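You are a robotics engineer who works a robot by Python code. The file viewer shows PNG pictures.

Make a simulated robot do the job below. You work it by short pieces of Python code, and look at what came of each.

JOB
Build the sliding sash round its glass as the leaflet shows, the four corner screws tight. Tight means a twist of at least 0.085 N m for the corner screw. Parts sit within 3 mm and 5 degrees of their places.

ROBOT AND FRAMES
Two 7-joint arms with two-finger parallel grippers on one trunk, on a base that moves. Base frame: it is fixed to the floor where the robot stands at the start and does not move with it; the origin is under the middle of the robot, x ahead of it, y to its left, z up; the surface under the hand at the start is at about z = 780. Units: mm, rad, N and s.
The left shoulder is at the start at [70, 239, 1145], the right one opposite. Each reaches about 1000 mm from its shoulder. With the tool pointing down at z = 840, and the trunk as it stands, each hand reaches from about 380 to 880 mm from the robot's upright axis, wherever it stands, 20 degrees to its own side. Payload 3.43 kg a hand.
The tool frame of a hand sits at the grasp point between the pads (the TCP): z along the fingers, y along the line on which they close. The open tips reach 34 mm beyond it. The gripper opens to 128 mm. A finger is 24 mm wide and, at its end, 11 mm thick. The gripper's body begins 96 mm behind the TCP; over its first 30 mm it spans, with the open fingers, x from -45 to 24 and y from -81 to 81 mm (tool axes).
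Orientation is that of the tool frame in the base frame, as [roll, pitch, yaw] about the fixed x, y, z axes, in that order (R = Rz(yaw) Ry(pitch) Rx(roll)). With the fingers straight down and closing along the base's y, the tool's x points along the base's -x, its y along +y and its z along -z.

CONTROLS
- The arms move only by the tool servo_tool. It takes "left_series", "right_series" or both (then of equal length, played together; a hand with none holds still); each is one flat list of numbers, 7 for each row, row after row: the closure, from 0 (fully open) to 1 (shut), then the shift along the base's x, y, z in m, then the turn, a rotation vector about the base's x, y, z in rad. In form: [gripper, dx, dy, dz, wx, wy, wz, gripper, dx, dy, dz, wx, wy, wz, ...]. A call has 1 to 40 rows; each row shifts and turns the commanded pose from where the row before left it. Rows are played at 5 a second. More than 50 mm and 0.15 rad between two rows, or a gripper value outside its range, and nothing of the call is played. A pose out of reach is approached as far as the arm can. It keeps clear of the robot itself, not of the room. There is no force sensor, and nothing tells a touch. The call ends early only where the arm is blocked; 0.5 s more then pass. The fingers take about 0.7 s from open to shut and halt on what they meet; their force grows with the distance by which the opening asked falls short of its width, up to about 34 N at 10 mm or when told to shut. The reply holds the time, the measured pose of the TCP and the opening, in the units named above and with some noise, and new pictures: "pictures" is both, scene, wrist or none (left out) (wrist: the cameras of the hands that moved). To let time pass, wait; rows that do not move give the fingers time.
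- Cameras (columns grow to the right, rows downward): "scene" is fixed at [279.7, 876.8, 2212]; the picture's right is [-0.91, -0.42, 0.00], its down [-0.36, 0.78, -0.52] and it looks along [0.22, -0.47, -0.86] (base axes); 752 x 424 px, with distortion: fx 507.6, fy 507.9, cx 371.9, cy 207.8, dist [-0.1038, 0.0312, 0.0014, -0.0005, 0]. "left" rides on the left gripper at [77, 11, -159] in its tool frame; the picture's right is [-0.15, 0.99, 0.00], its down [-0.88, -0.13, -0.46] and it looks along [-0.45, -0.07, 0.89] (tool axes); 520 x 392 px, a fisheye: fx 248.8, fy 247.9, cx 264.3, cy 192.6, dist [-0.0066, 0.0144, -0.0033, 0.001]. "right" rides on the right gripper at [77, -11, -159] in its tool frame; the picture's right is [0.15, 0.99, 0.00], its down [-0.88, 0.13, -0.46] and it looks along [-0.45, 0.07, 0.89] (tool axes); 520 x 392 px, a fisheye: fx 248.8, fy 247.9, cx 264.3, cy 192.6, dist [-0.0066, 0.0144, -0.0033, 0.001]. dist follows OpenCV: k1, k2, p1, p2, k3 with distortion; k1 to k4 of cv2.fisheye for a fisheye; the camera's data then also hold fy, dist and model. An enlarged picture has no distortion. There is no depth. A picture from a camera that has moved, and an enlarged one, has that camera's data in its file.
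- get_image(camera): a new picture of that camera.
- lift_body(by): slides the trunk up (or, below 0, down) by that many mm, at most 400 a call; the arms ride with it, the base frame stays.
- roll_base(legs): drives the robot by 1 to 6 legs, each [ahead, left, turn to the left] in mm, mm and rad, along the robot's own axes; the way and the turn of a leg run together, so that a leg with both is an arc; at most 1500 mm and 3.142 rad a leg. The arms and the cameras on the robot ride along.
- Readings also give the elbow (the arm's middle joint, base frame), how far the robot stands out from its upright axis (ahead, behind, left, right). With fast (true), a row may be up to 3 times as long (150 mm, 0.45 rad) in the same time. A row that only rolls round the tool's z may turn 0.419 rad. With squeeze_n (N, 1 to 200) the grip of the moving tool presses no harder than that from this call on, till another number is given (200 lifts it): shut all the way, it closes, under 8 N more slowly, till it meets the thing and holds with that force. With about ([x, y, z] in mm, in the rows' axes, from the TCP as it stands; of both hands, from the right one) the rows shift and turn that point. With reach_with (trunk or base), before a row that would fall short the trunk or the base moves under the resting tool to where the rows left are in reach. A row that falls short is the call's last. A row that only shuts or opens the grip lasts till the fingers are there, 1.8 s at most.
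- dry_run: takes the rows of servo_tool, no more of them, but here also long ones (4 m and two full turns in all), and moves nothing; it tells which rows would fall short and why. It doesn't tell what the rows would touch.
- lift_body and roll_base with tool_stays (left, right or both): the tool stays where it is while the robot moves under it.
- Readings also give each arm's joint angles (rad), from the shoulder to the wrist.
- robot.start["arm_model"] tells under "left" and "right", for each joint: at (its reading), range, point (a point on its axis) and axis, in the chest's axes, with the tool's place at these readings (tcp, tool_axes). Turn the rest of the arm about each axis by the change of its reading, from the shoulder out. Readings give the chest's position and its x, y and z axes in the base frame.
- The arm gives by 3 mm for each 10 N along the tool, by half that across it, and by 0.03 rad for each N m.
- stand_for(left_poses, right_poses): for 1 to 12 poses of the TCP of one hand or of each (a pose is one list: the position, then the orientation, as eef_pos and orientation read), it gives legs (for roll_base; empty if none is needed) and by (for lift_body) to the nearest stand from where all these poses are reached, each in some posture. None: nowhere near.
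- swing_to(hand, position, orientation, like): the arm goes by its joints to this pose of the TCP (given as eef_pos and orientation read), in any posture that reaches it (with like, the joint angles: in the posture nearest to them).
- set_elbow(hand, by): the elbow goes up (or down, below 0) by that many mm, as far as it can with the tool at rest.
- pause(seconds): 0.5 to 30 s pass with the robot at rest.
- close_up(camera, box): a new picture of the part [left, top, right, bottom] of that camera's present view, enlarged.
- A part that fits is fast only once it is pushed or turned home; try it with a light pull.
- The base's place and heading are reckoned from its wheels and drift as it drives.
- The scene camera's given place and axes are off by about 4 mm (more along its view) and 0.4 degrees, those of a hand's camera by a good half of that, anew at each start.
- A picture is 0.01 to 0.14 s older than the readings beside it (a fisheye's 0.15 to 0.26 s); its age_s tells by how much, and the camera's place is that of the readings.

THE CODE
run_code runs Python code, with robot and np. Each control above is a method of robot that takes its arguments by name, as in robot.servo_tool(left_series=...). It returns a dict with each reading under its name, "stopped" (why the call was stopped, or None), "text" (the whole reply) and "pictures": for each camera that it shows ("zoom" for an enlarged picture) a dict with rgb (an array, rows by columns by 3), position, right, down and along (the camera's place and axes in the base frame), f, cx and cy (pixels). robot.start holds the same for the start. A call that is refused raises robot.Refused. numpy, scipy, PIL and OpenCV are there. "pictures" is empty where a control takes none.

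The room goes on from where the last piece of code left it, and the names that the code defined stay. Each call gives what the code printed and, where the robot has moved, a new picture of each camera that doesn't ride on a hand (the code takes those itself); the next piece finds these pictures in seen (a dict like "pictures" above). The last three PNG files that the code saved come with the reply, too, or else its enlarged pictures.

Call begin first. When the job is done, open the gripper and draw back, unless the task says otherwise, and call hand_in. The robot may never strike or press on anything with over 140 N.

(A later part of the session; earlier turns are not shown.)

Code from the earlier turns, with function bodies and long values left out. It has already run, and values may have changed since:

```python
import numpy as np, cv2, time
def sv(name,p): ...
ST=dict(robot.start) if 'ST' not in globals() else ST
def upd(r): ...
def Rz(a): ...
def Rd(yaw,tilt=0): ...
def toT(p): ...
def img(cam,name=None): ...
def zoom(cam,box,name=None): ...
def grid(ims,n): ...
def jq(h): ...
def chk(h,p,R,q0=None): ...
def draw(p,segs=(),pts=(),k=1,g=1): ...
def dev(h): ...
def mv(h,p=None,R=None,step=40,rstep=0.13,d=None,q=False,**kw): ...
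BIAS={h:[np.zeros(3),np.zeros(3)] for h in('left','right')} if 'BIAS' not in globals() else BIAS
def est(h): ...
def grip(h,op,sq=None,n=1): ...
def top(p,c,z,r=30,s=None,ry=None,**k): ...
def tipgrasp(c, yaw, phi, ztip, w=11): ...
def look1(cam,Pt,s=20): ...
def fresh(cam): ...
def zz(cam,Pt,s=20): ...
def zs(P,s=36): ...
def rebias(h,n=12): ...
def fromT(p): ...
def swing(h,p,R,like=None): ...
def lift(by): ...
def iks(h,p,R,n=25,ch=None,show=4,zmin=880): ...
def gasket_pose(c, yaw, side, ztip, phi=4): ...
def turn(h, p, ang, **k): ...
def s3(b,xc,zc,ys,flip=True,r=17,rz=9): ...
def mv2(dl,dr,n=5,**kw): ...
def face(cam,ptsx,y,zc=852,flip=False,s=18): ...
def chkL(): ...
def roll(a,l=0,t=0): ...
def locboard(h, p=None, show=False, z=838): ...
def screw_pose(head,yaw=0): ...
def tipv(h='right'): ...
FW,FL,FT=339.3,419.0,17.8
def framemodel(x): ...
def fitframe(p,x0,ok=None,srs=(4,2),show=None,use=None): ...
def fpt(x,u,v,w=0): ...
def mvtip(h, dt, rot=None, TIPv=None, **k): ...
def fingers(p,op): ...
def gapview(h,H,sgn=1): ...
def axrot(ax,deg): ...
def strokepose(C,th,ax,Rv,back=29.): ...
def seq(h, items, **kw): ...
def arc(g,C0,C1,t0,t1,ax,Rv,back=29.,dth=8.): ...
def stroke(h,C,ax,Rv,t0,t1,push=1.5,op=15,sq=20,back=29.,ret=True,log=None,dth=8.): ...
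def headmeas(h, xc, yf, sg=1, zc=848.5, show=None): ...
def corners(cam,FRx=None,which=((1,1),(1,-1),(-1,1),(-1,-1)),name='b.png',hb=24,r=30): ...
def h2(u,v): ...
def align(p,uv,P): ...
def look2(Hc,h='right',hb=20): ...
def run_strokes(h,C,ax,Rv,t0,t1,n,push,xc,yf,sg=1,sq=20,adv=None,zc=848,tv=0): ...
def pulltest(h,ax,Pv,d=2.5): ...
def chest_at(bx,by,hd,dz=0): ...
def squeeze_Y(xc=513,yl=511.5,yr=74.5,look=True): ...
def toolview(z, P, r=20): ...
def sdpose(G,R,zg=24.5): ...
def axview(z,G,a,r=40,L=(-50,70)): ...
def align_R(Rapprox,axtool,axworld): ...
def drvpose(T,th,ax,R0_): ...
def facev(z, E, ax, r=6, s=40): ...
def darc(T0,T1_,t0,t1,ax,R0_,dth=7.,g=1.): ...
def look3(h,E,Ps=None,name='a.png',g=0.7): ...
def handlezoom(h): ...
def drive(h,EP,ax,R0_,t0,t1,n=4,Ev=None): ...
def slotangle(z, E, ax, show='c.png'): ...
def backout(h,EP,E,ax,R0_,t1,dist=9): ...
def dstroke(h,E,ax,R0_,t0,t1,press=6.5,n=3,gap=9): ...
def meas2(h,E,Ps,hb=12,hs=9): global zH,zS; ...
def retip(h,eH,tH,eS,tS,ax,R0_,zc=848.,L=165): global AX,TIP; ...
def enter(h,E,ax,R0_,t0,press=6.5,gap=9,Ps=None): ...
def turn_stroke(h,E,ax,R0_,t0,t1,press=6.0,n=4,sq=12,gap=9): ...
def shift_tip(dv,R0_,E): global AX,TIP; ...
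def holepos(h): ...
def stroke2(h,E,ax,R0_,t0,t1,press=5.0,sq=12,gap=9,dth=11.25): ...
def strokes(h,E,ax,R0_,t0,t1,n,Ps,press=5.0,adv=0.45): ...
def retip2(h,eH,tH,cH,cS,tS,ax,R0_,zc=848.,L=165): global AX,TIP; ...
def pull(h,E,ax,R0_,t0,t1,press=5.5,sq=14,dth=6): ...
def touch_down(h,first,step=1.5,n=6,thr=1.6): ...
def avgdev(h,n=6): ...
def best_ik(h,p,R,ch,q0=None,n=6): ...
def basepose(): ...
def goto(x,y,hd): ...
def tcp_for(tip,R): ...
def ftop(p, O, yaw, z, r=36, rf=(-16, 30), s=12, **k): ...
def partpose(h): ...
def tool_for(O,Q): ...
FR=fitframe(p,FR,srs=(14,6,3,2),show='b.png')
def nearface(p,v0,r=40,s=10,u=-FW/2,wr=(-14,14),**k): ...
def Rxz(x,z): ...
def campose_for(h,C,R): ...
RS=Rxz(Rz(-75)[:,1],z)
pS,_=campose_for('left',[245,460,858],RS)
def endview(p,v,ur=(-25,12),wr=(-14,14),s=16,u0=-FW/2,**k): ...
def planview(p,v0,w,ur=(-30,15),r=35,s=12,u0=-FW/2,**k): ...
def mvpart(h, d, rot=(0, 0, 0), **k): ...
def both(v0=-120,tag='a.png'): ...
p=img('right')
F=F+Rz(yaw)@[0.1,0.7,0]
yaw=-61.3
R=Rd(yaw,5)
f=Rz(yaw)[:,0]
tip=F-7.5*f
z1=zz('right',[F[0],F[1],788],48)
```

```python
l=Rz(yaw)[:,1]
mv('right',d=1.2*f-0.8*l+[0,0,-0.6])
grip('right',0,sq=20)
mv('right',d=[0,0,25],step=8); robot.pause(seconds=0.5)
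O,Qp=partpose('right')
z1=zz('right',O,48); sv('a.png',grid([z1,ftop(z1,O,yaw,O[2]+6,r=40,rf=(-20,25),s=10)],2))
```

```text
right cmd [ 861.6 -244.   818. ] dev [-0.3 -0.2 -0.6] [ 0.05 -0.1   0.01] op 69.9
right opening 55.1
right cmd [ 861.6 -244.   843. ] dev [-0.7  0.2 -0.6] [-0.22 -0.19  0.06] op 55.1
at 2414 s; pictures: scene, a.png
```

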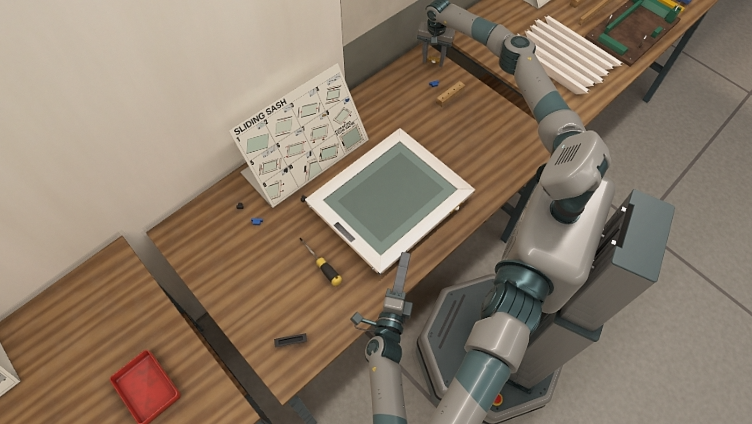

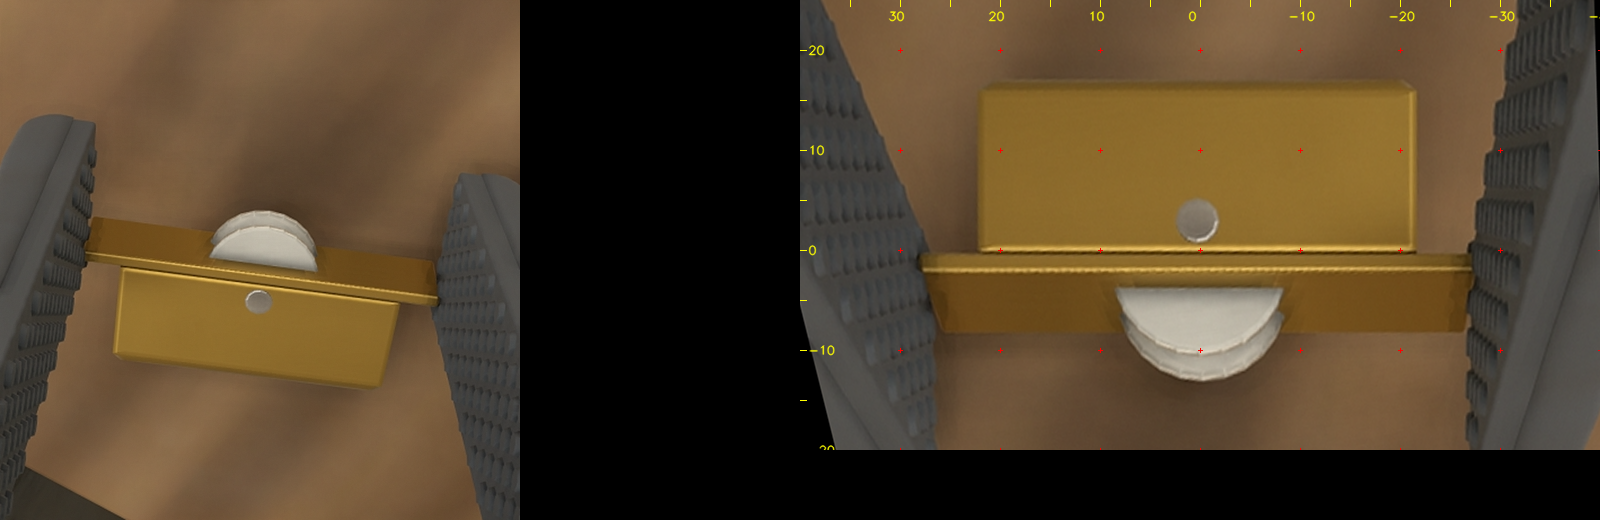

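```python
mv('right',d=[0,0,80]); mv('right',[520,-20,1000],Rd(-10,5))
goto(0,200,0.5); goto(-144,320,0.5)
mv('left',[212,720,980],RS)
mv('right',[500,290,1070],Rd(0,5))
robot.pause(seconds=0.5); rebias('right')
p=img('right'); FR=fitframe(p,FR,srs=(14,6,3,2),show='b.png')
```

```text
right cmd [ 861.6 -244.   923. ] dev [0.5 1.1 0. ] [-0.28 -0.09  0.05] op 55.1
right cmd [ 520.  -20. 1000.] dev [-0.3  0.9 -1.5] [-0.2   0.05 -0.37] op 55.1
(array([ -0.235, 197.266]), np.float64(-0.11510043545819926)) None [354. 383. 989.] [ 411. -186. 1000.]
(array([-147.746,  325.897]), np.float64(-0.0005088764320326788)) None [208. 504. 989.] [264. -64. 999.]
left cmd [212. 720. 980.] dev [ 0.9  1.1 -0.6] [-0.3   0.04 -0.05] op 0.1
right cmd [ 500.  290. 1070.] dev [ 1.3 -1.1 -0.8] [-0.03 -0.1  -0.09] op 55.1
rebias right [-0.277  0.102 -0.7  ] [-0.212 -0.093  0.031] 6
frame [506.22 307.09   1.26 856.64] [(1, 0, 15), (1, 1, 24), (1, 2, 16), (1, 3, 19)] 0.32
at 2426 s; pictures: scene, b.png
```

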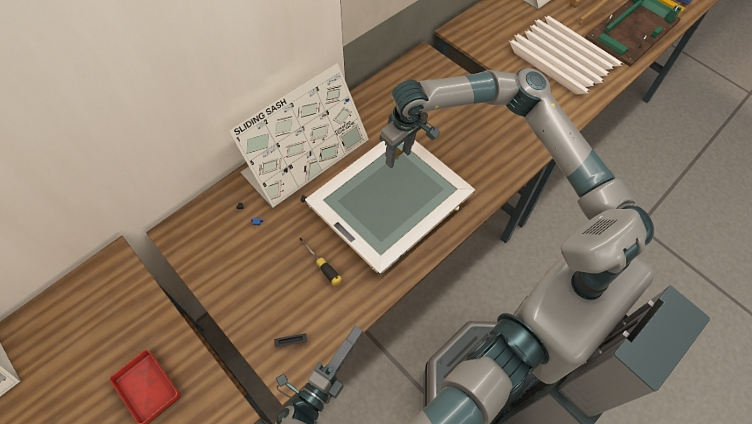

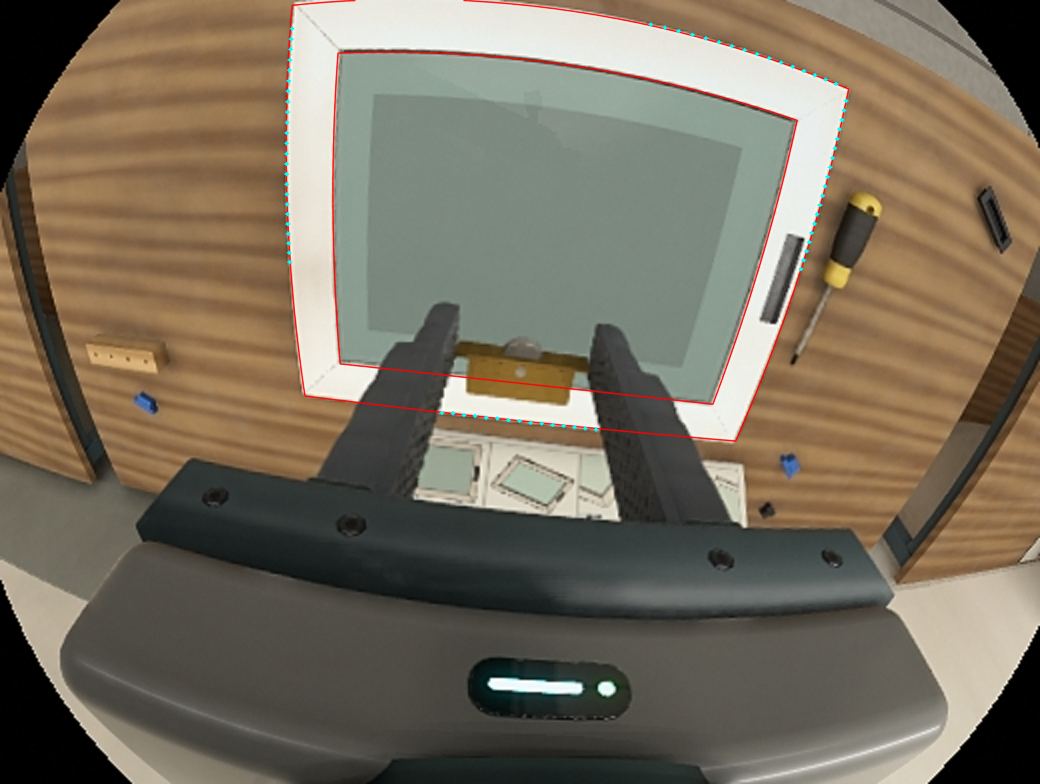

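```python
Qf=Rz(FR[2]-0.3)
p1,R1=tool_for(fpt(FR,-FW/2-45,120,60),Qf); chk('right',p1,R1)
mv('right',p1,R1)
p1,R1=tool_for(fpt(FR,-FW/2-40,120,1),Qf); mv('right',p1,R1,step=20)
p1,R1=tool_for(fpt(FR,-FW/2-26,120,1),Qf); mv('right',p1,R1,step=8)
pS2=pS+[-8,240,0]; chk('left',pS2,RS)
mv('left',pS2+[0,80,0],RS); mv('left',pS2,RS,step=20)
robot.pause(seconds=0.5); rebias('left'); rebias('right')
both(120)
```

```text
[ 1.62   0.042 -1.522  1.981 -1.58   1.623 -1.216] err 0.0 elbow [ 351.   96. 1164.] wrist [ 260.  422. 1175.]
right cmd [279.  422.  939.4] dev [ 1.1 -3.6  1.9] [-0.02  0.27 -0.16] op 55.1
right cmd [284.  422.1 880.4] dev [ 0.6 -2.3  1.1] [-0.02  0.27 -0.16] op 55.1
right cmd [298.  422.4 880.4] dev [ 0.8 -2.1  0.4] [-0.02  0.33 -0.16] op 55.1
[ 0.219  1.361 -1.081  2.204  0.185  0.589 -1.023] err 0.0 elbow [ -37.  976. 1029.] wrist [143. 752. 849.]
left cmd [204.4 604.5 849.4] dev [ 3.2  1.  -0.9] [-0.3   0.04 -0.05] op 0.1
left cmd [204.4 524.5 849.4] dev [ 2.3  2.2 -0.7] [-0.41  0.01 -0.05] op 0.1
rebias left [ 1.577  1.045 -0.812] [-0.304  0.04  -0.046] 4
rebias right [ 0.84  -2.325  1.07 ] [-0.017  0.272 -0.156] 3
at 2436 s; pictures: scene, a.png
```

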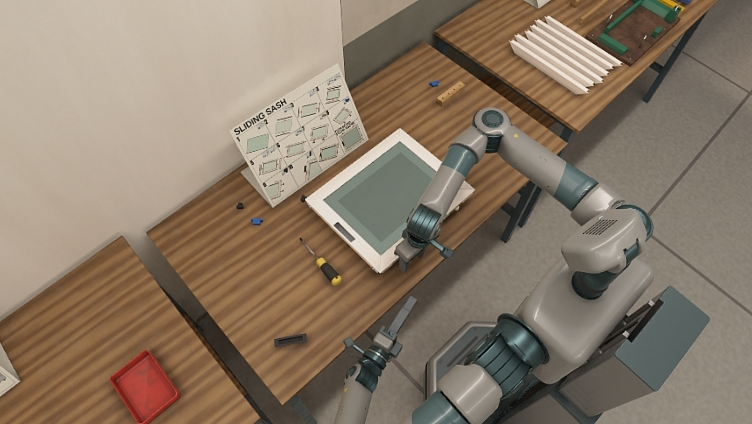

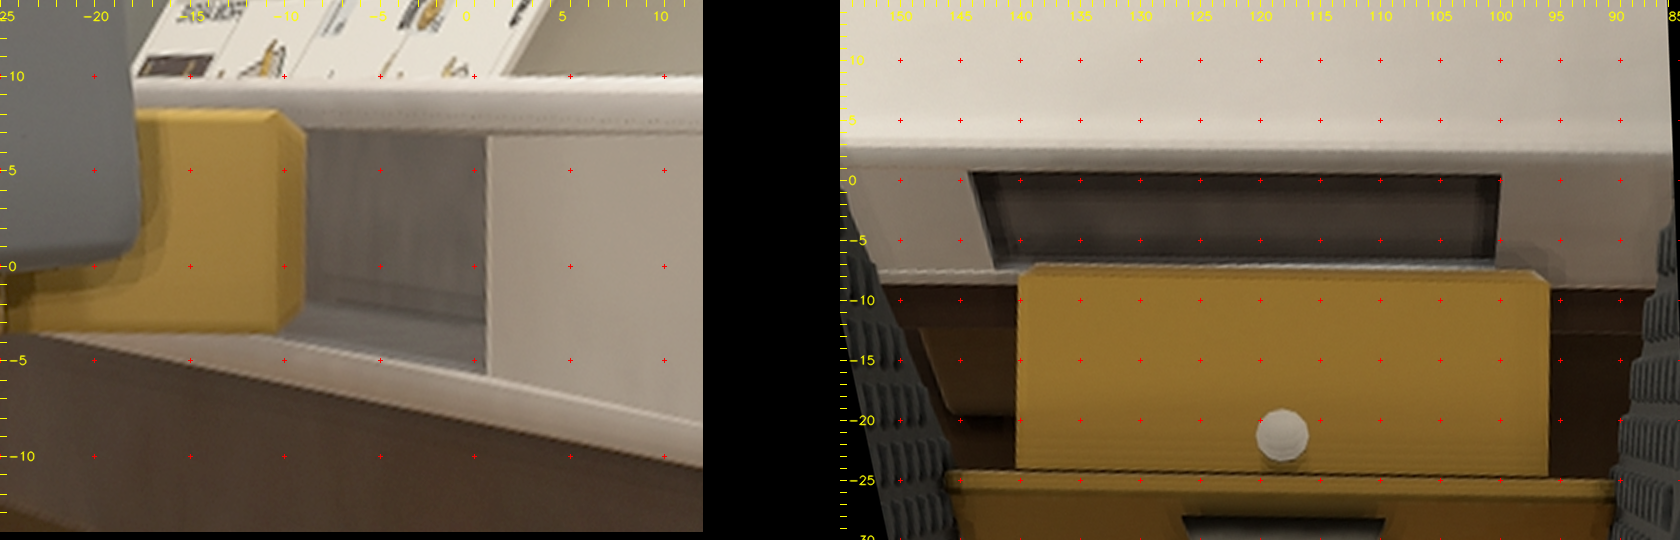

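```python
mvpart('right',[3,4,-1.9],step=3); mvpart('right',[4,0,0],step=2); both(120)
```

```text
right cmd [301.8 424.1 879.6] dev [-0.6 -0.5  0.6] [0. 0. 0.] op 55.1
right cmd [305.8 424.2 879.6] dev [-0.3  0.6  1.1] [ 0.   -0.   -0.11] op 55.1
at 2437 s; pictures: scene, a.png
```

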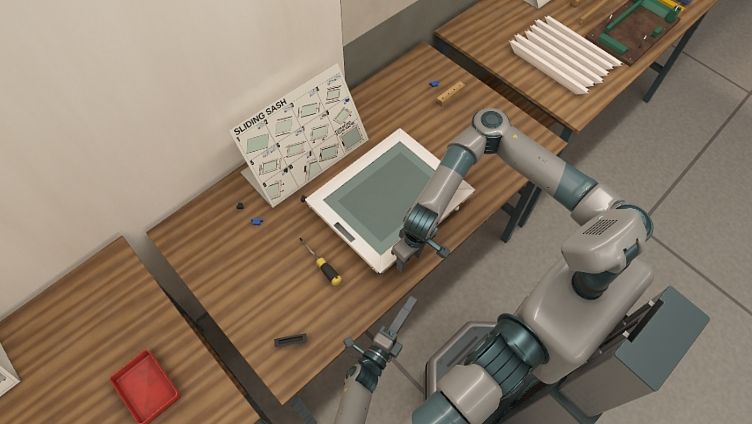

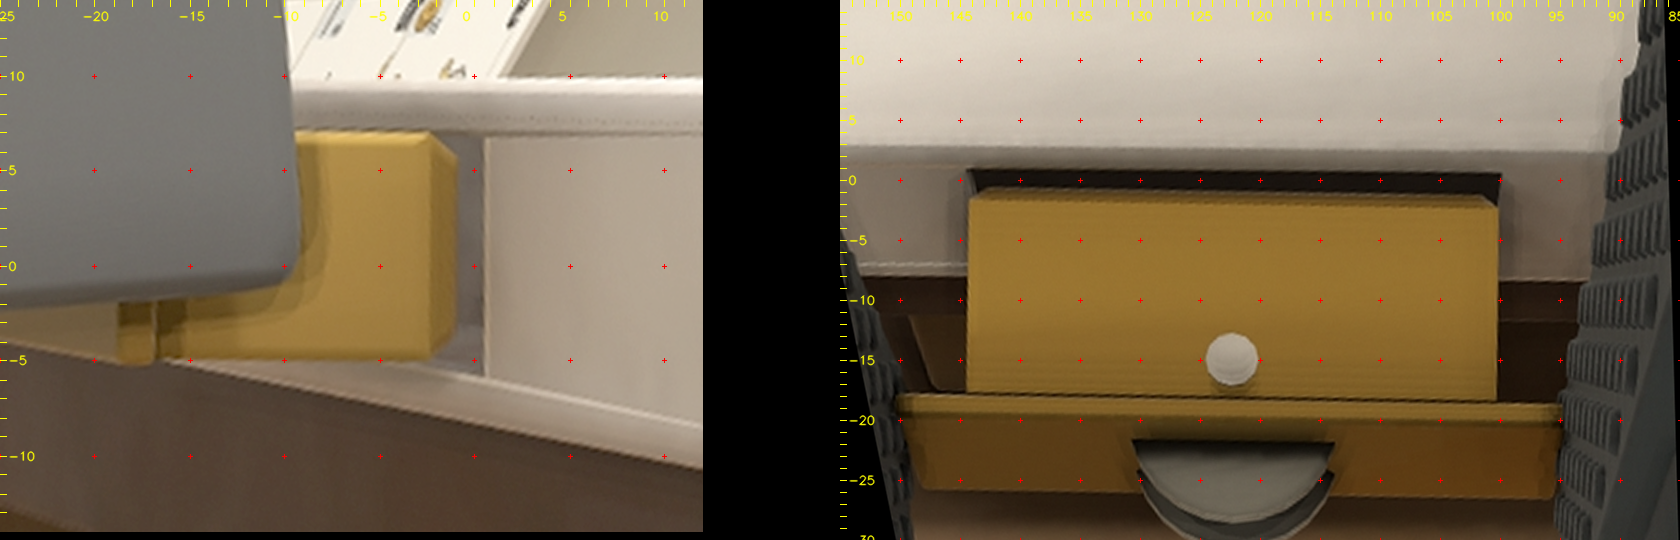

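```python
mvpart('right',[0.5,0,-0.6],(0,0,0.2)); mvpart('right',[6,0,0],step=1.5); both(120,'a.png')
if abs(dev('right')[1][1])<0.4:
    mvpart('right',[7,0,0],step=1.5); both(120,'b.png')
```

```text
right cmd [306.3 424.2 879. ] dev [0.1 1.5 0.2] [ 0.   0.  -0.2] op 55.1
right cmd [312.3 424.3 879. ] dev [-1.1  0.8  0.2] [-0.07 -0.   -0.21] op 55.1
right cmd [319.3 424.5 879. ] dev [-0.4 -0.   1.2] [-0.07 -0.12 -0.15] op 55.1
at 2441 s; pictures: scene, a.png, b.png
```

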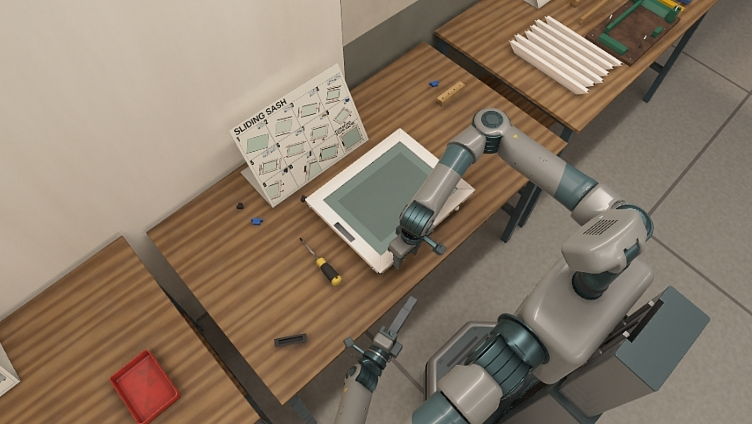

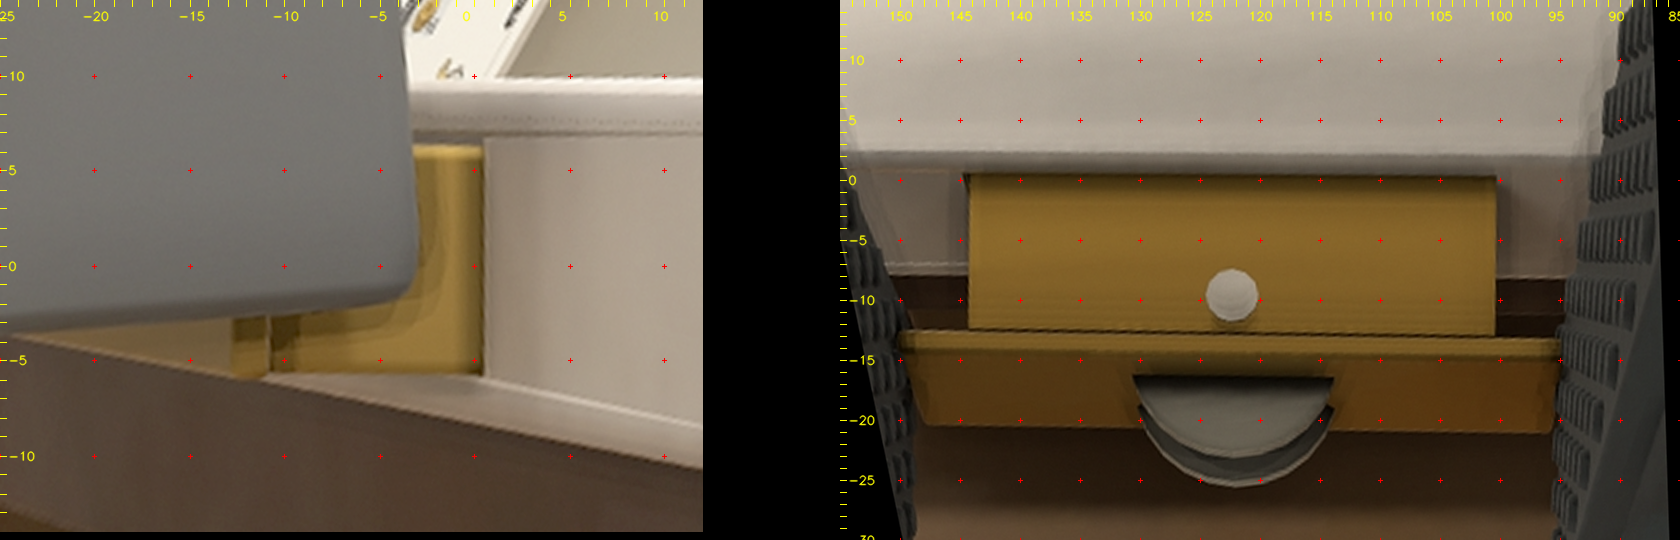

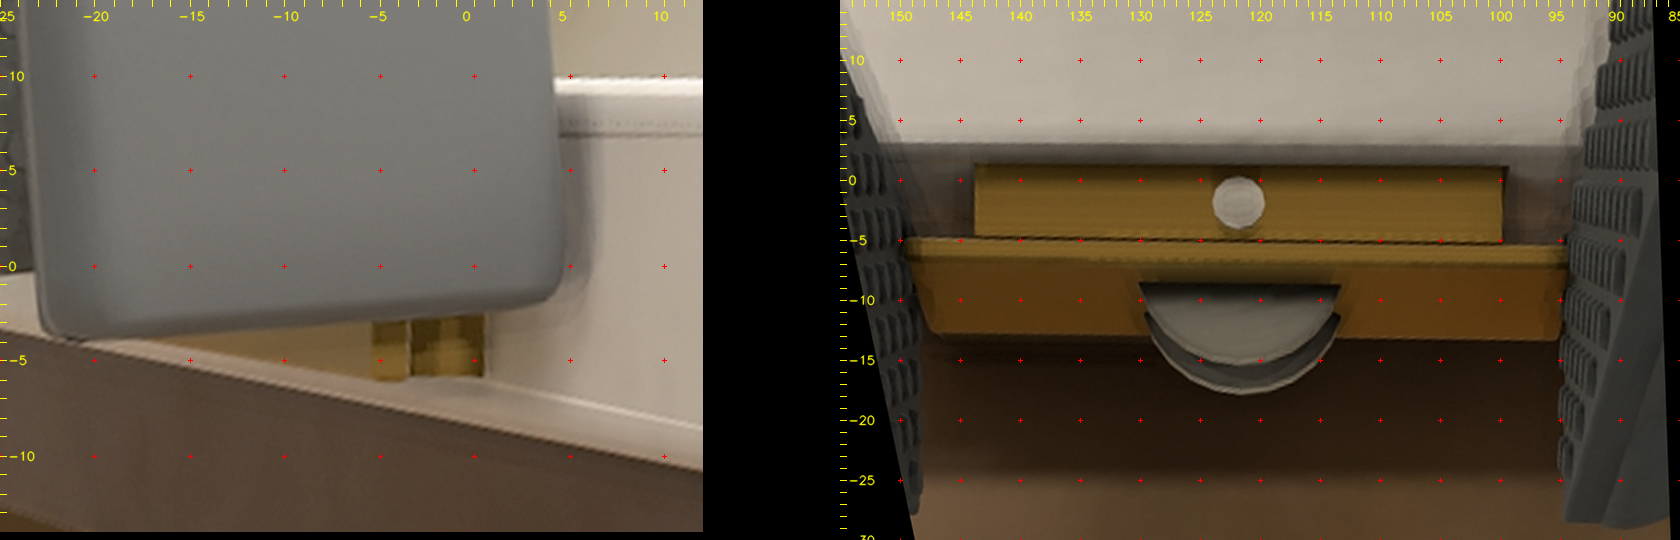

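```python
grip('right',63)
mvpart('right',[-9.5,0,0],step=4)
grip('right',26)
mvpart('right',[9,0,0],step=1)
both(120,'a.png')
mvpart('right',[3,0,0],step=0.6)
both(120,'b.png'); print(dev('right'))
```

```text
right opening 63.0
right cmd [309.8 424.3 879. ] dev [-0.9 -1.3  0.1] [ 0.12 -0.29  0.04] op 63.0
right opening 27.0
right cmd [318.8 424.5 879. ] dev [-0.6  0.5  0.7] [ 0.06 -0.17  0.09] op 26.4
right cmd [321.8 424.5 879. ] dev [-3.3  0.8  0.6] [0.06 0.06 0.32] op 26.4
(array([-3.262,  0.764,  0.6  ]), array([0.056, 0.058, 0.32 ]))
at 2449 s; pictures: scene, a.png, b.png
```

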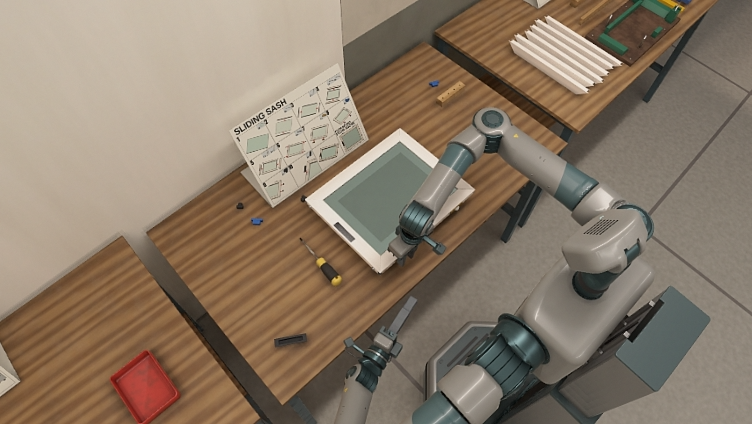

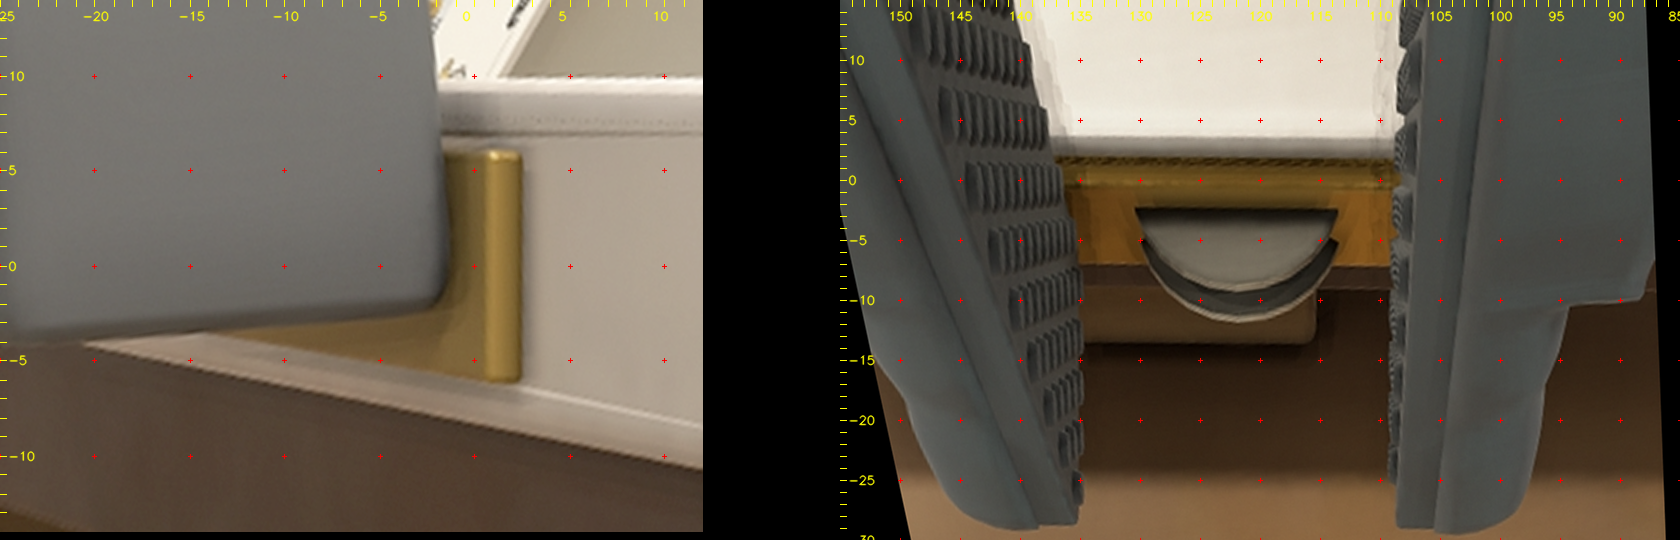

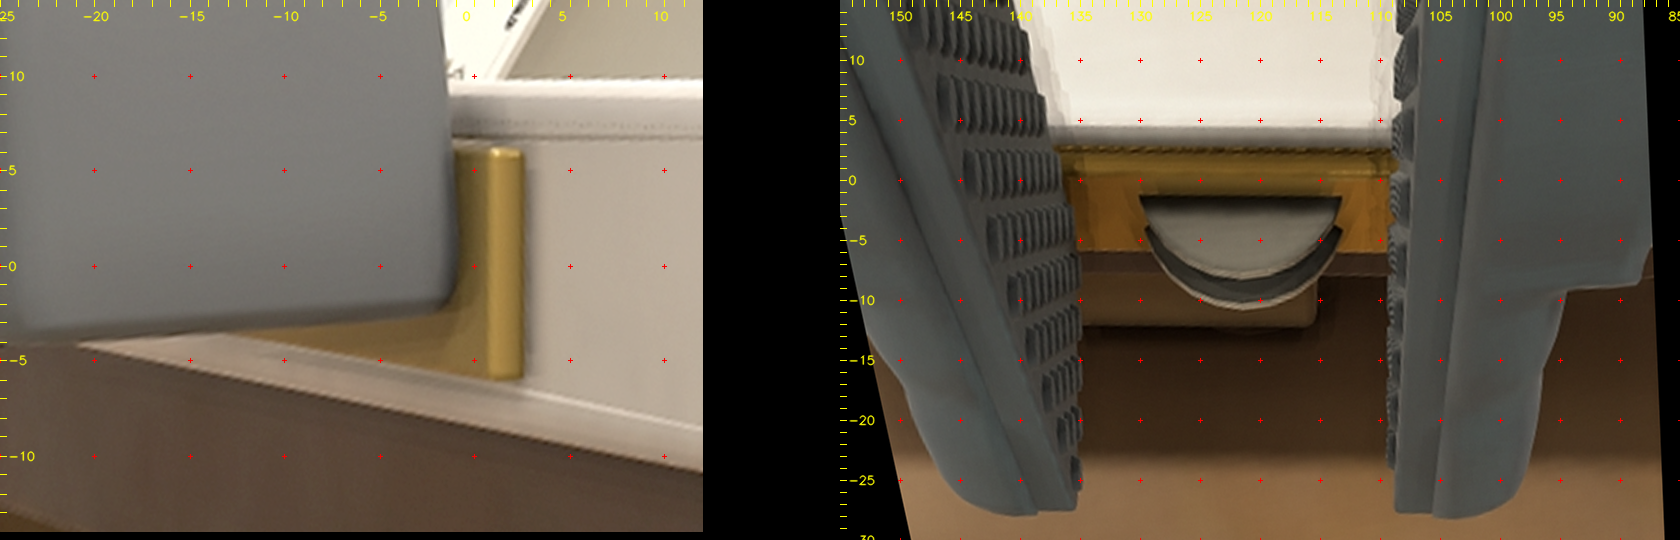

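```python
mvpart('right',[-4.5,0,0],step=2)
grip('right',64)
mvpart('right',[4.0,0,-1.5],step=1.5)
grip('right',0,sq=7); robot.pause(seconds=0.5); upd(robot.pause(seconds=0.5)); print(ST['right_opening'])
both(120,'a.png')
for i in range(3): mvpart('right',[-1.5,0,0],step=1)
both(120,'b.png')
```

```text
right cmd [317.3 424.5 879. ] dev [ 0.1  1.7 -0.8] [ 0.06 -0.11  0.15] op 26.4
right opening 64.2
right cmd [321.3 424.5 877.5] dev [-0.6  0.1 -0.8] [-0.07 -0.    0.08] op 64.2
right opening 55.4
55.5
right cmd [319.8 424.5 877.5] dev [ 0.6 -1.   0.3] [ 0.11 -0.06  0.1 ] op 55.5
right cmd [318.3 424.5 877.5] dev [ 2.  -1.1  0.2] [ 0.   -0.29  0.2 ] op 55.5
right cmd [316.8 424.4 877.5] dev [ 2.2 -0.7 -0.5] [ 0.01 -0.69  0.14] op 55.6
at 2456 s; pictures: scene, a.png, b.png
```

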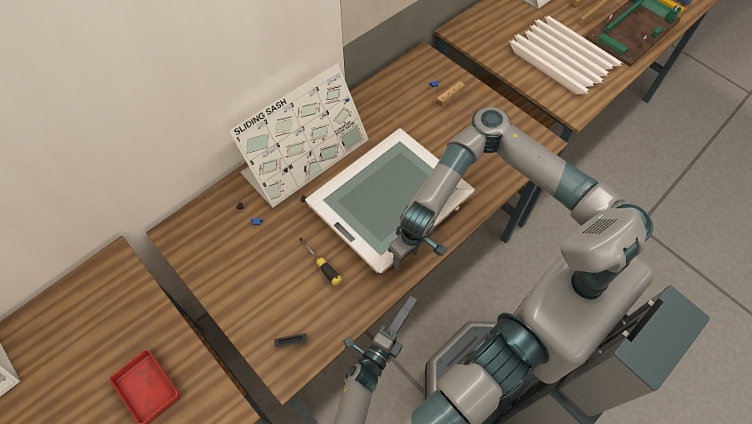

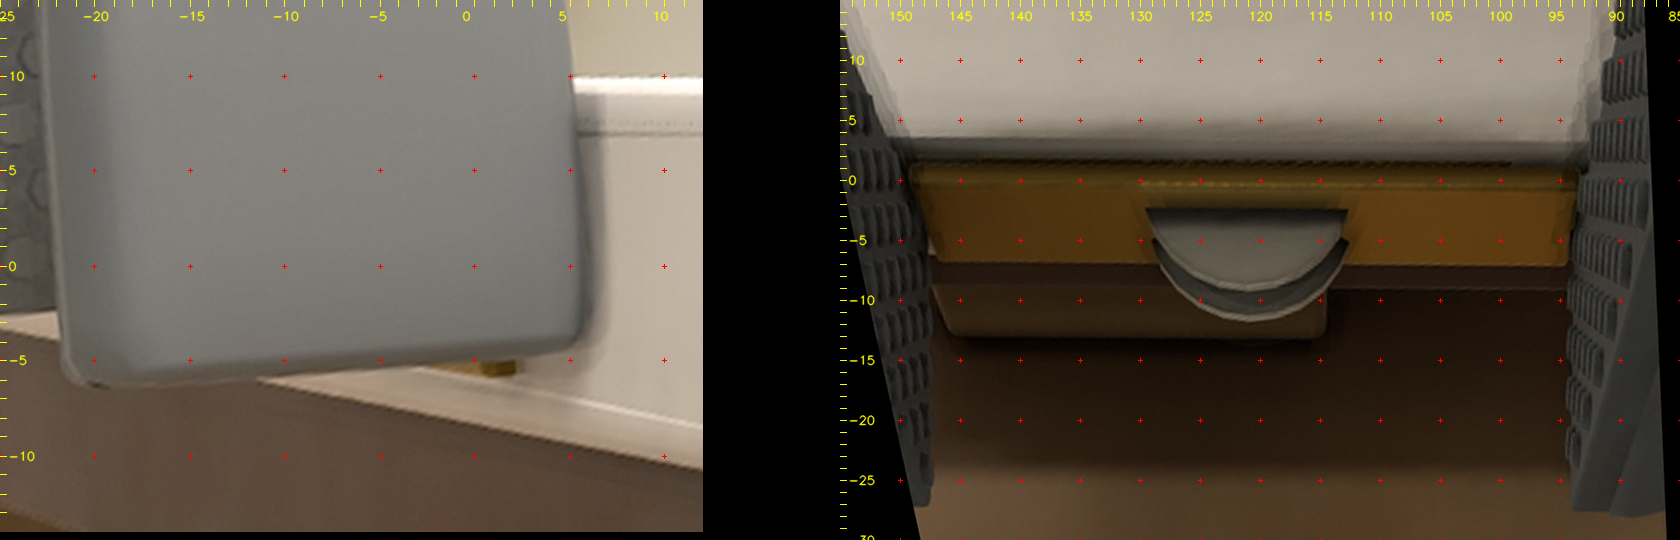

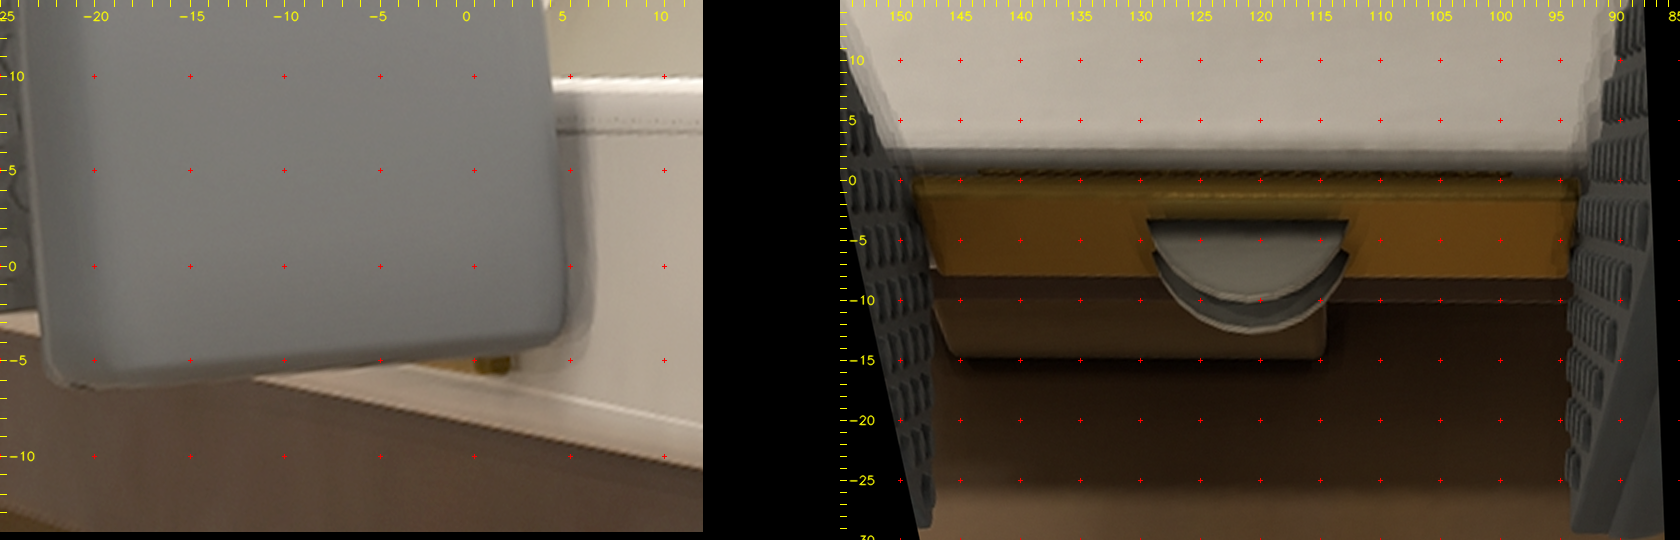

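```python
mvpart('right',[3,0,0],step=1)
grip('right',64,sq=20)
mvpart('right',[-4,0,1.5],step=2); grip('right',26); mvpart('right',[5.5,0,0],step=1); both(120,'a.png')
mvpart('right',[-20,0,0],step=10); mv('right',d=[0,0,110])
mv('left',[212,640,990],RS)
mv('right',[400,0,1000],Rd(-100,0)); mv('right',[420,-130,1000],Rd(-205,0))
print(jq('right').round(2))
for b in [(10,230,0),(20,200,0),(10,230,10)]:
    ch=chest_at(*b); print(b,best_ik('right',[795,-195,815],Rd(-205,0),ch,jq('right'),2))
```

```text
right cmd [319.8 424.5 877.5] dev [-1.1 -0.7 -0.4] [ 0.06 -0.4   0.15] op 55.5
right opening 64.5
right cmd [315.8 424.4 879. ] dev [-0.9  2.7 -0.6] [0.29 0.   0.05] op 64.5
right opening 28.2
right cmd [321.3 424.5 879. ] dev [-3.3  1.6 -0.4] [0.45 0.41 0.18] op 26.0
right cmd [301.3 424.1 879. ] dev [-0.2  0.9  0.7] [ 0.4  -0.05  0.17] op 26.0
right cmd [301.3 424.1 989. ] dev [-0.8  1.7  0.7] [0.51 0.01 0.07] op 26.0
left cmd [212. 640. 990.] dev [ 0.6 -1.1  2. ] [0.05 0.07 0.07] op 0.1
right cmd [ 400.    0. 1000.] dev [-0.4 -1.   1. ] [-0.21 -0.23  0.1 ] op 26.0
right cmd [ 420. -130. 1000.] dev [-2.3  0.9  0.6] [-0.3   0.52  0.42] op 26.0
[ 1.81  1.14 -1.63  1.75 -1.44  1.72  1.04]
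(10, 230, 0) (array([ 1.472,  0.54 , -1.663,  0.68 , -1.512,  1.417,  0.574]), 6.20812456660809e-05)
(20, 200, 0) (array([ 1.479,  0.569, -1.67 ,  0.831, -1.527,  1.41 ,  0.697]), 4.026407346073874e-05)
(10, 230, 10) (array([ 1.48 ,  0.876, -1.684,  0.974, -1.516,  1.388,  0.706]), 2.6008132544146166e-05)
at 2472 s; pictures: scene, a.png
```

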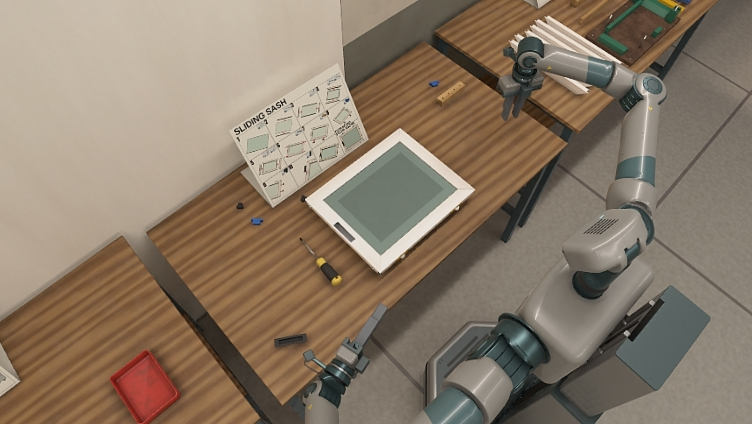

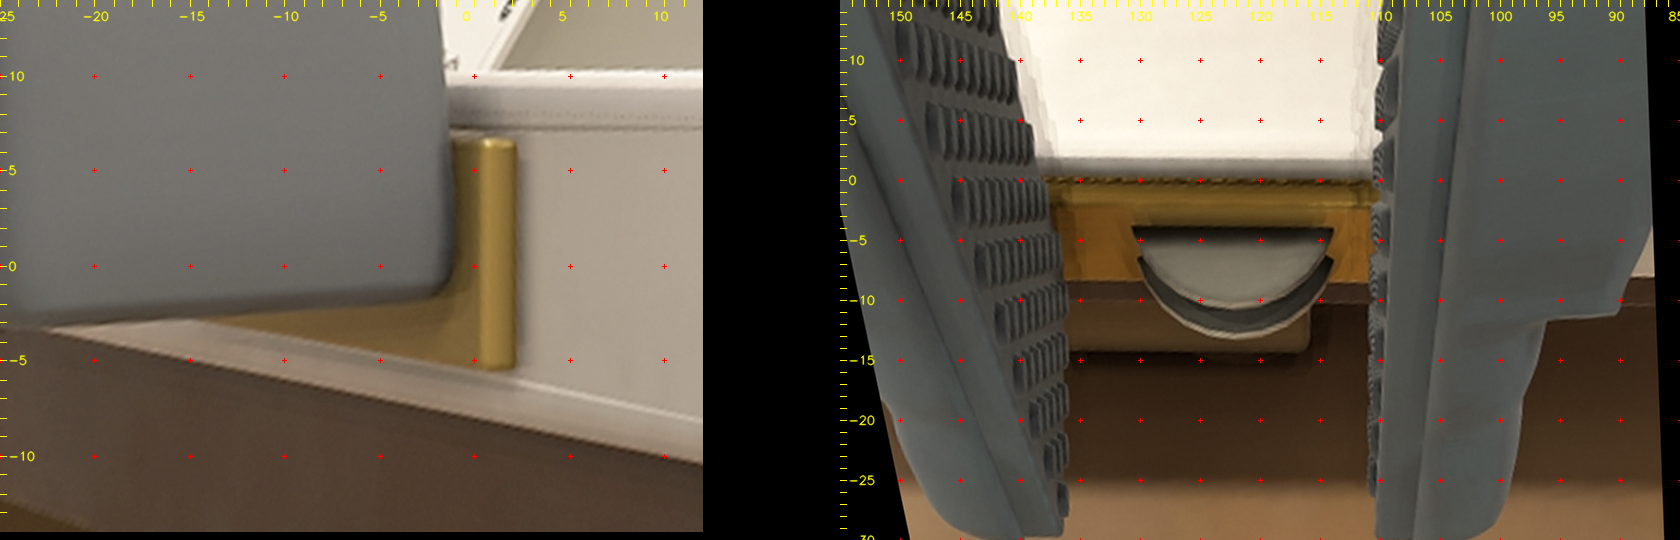

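```python
goto(20,230,0)
grip('right',56)
mv('right',[790,-195,900],Rd(-205,0))
robot.pause(seconds=0.5); rebias('right')
p=img('right'); sv('a.png',draw(p,k=2)); sv('b.png',top(p,[790,-195],790,r=50,s=6))
```

```text
(array([ 19.922, 226.22 ]), np.float64(0.11408268259413035)) None [376. 545. 992.] [ 584. -222. 1003.]
right opening 56.2
right cmd [ 790. -195.  900.] dev [-0.  -1.1 -2.1] [-0.01  0.07  0.08] op 56.2
rebias right [-0.707  0.886 -0.25 ] [0.174 0.003 0.088] 12
at 2477 s; pictures: scene, a.png, b.png
```

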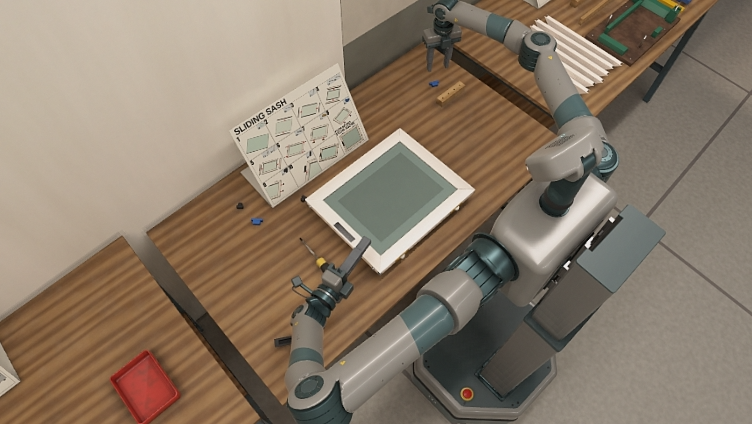

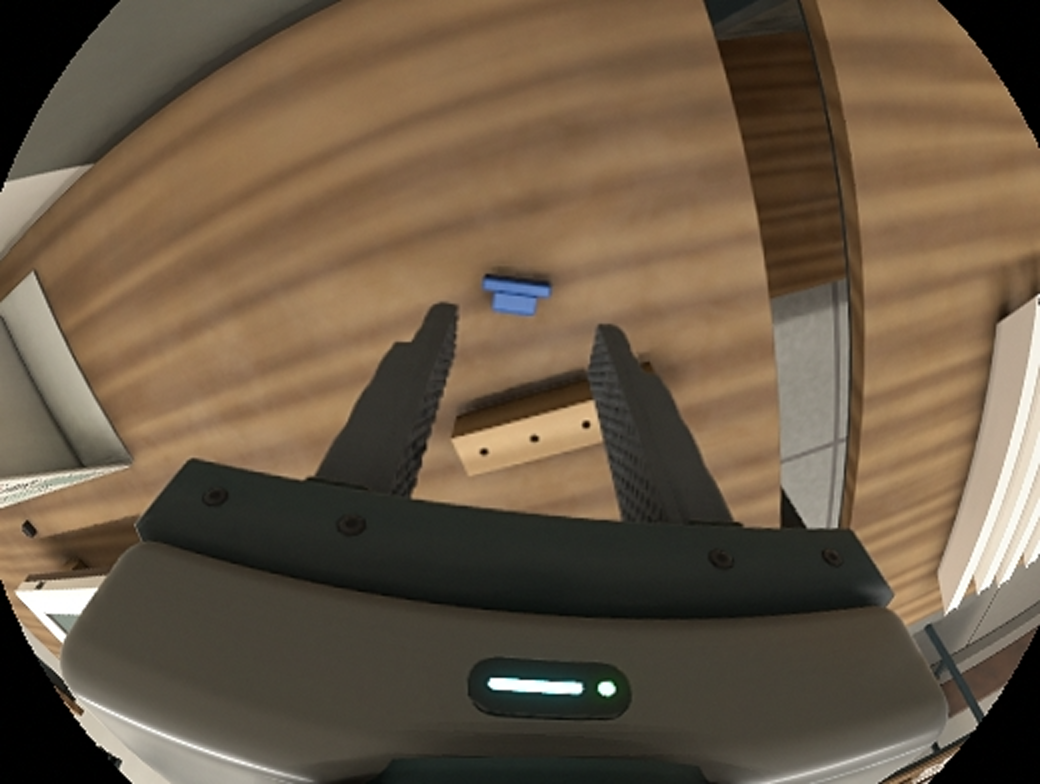

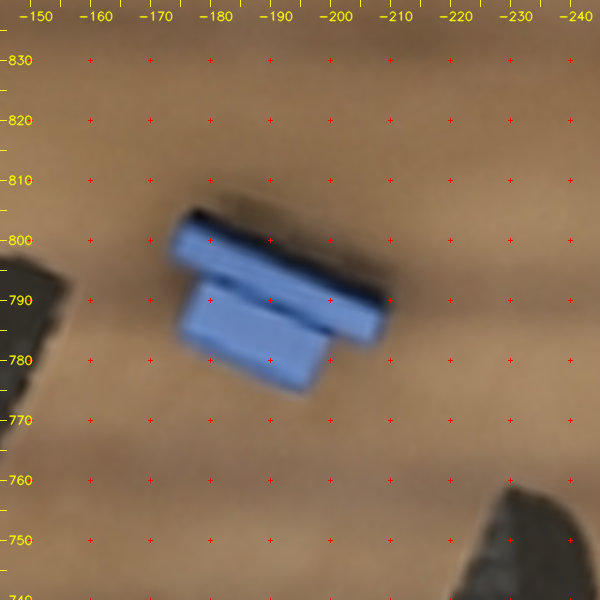

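```python
yaw=-205.; F=np.array([790.,-190.,0]); R=Rd(yaw,0); f=Rz(yaw)[:,0]; l=Rz(yaw)[:,1]
tip=F-13*f; tip[2]=802
mv('right',tcp_for(tip,R),R,step=15)
robot.pause(seconds=0.5); rebias('right')
z1=zz('right',[F[0],F[1],786],30)
sv('a.png',grid([ftop(z1,F,yaw,779,r=25,rf=(-18,20),s=16,tick=1,lab=5),ftop(z1,F,yaw,791,r=25,rf=(-18,20),s=16,tick=1,lab=5)],2))
S0=img('scene'); zsg=zoom('scene',[434-9,84-5,434+9,84+5]); sv('b.png',zsg)
```

```text
right cmd [ 801.8 -195.5  836.3] dev [-0.  -1.1 -2. ] [ 0.01 -0.07  0.08] op 56.2
rebias right [-0.023 -1.062 -2.   ] [ 0.007 -0.066  0.076] 1
at 2479 s; pictures: scene, a.png, b.png
```

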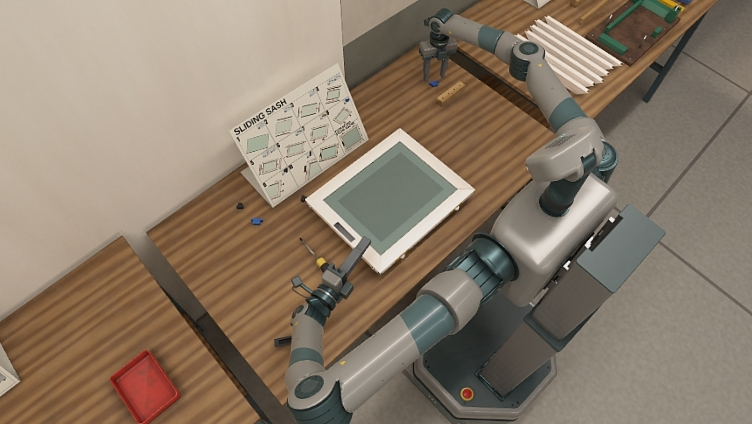

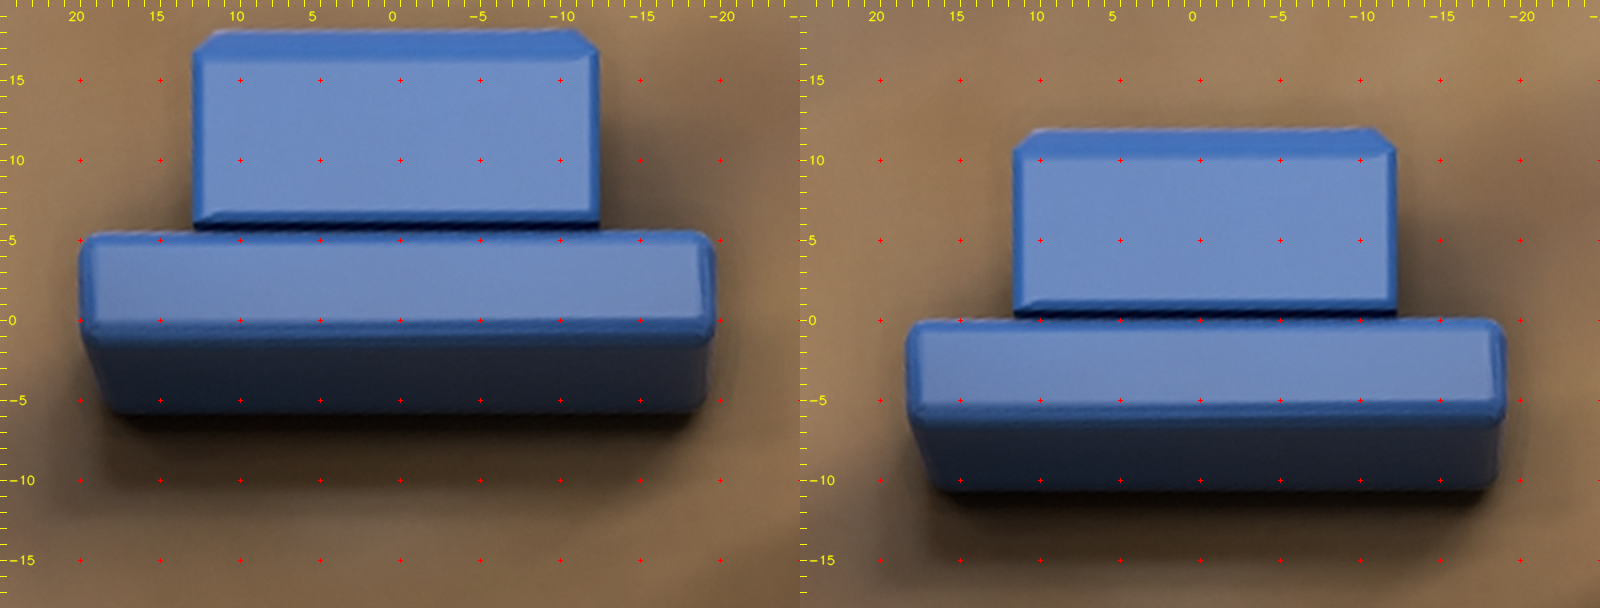

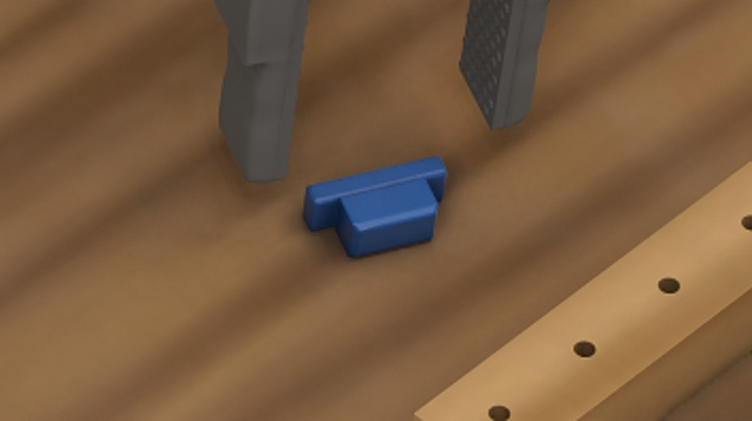

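```python
F=F-0.4*l
tip=F-12.4*f; tip[2]=782.2
mv('right',tcp_for(tip,R)-BIAS['right'][0]*0.5,R,step=5)
robot.pause(seconds=0.5); rebias('right')
z1=zz('right',[F[0],F[1],786],40)
sv('a.png',ftop(z1,F,yaw,est('right')[0][2]-34.3,r=40,rf=(-28,20),s=12,tick=1,lab=5)); print(est('right')[0])
```

```text
right cmd [ 801.4 -194.9  816.5] dev [ 0.7 -1.   1. ] [-0.04 -0.17  0.08] op 56.2
rebias right [ 0.726 -0.992  1.   ] [-0.042 -0.17   0.076] 1
[ 802.133 -195.87   817.5  ]
at 2481 s; pictures: scene, a.png
```

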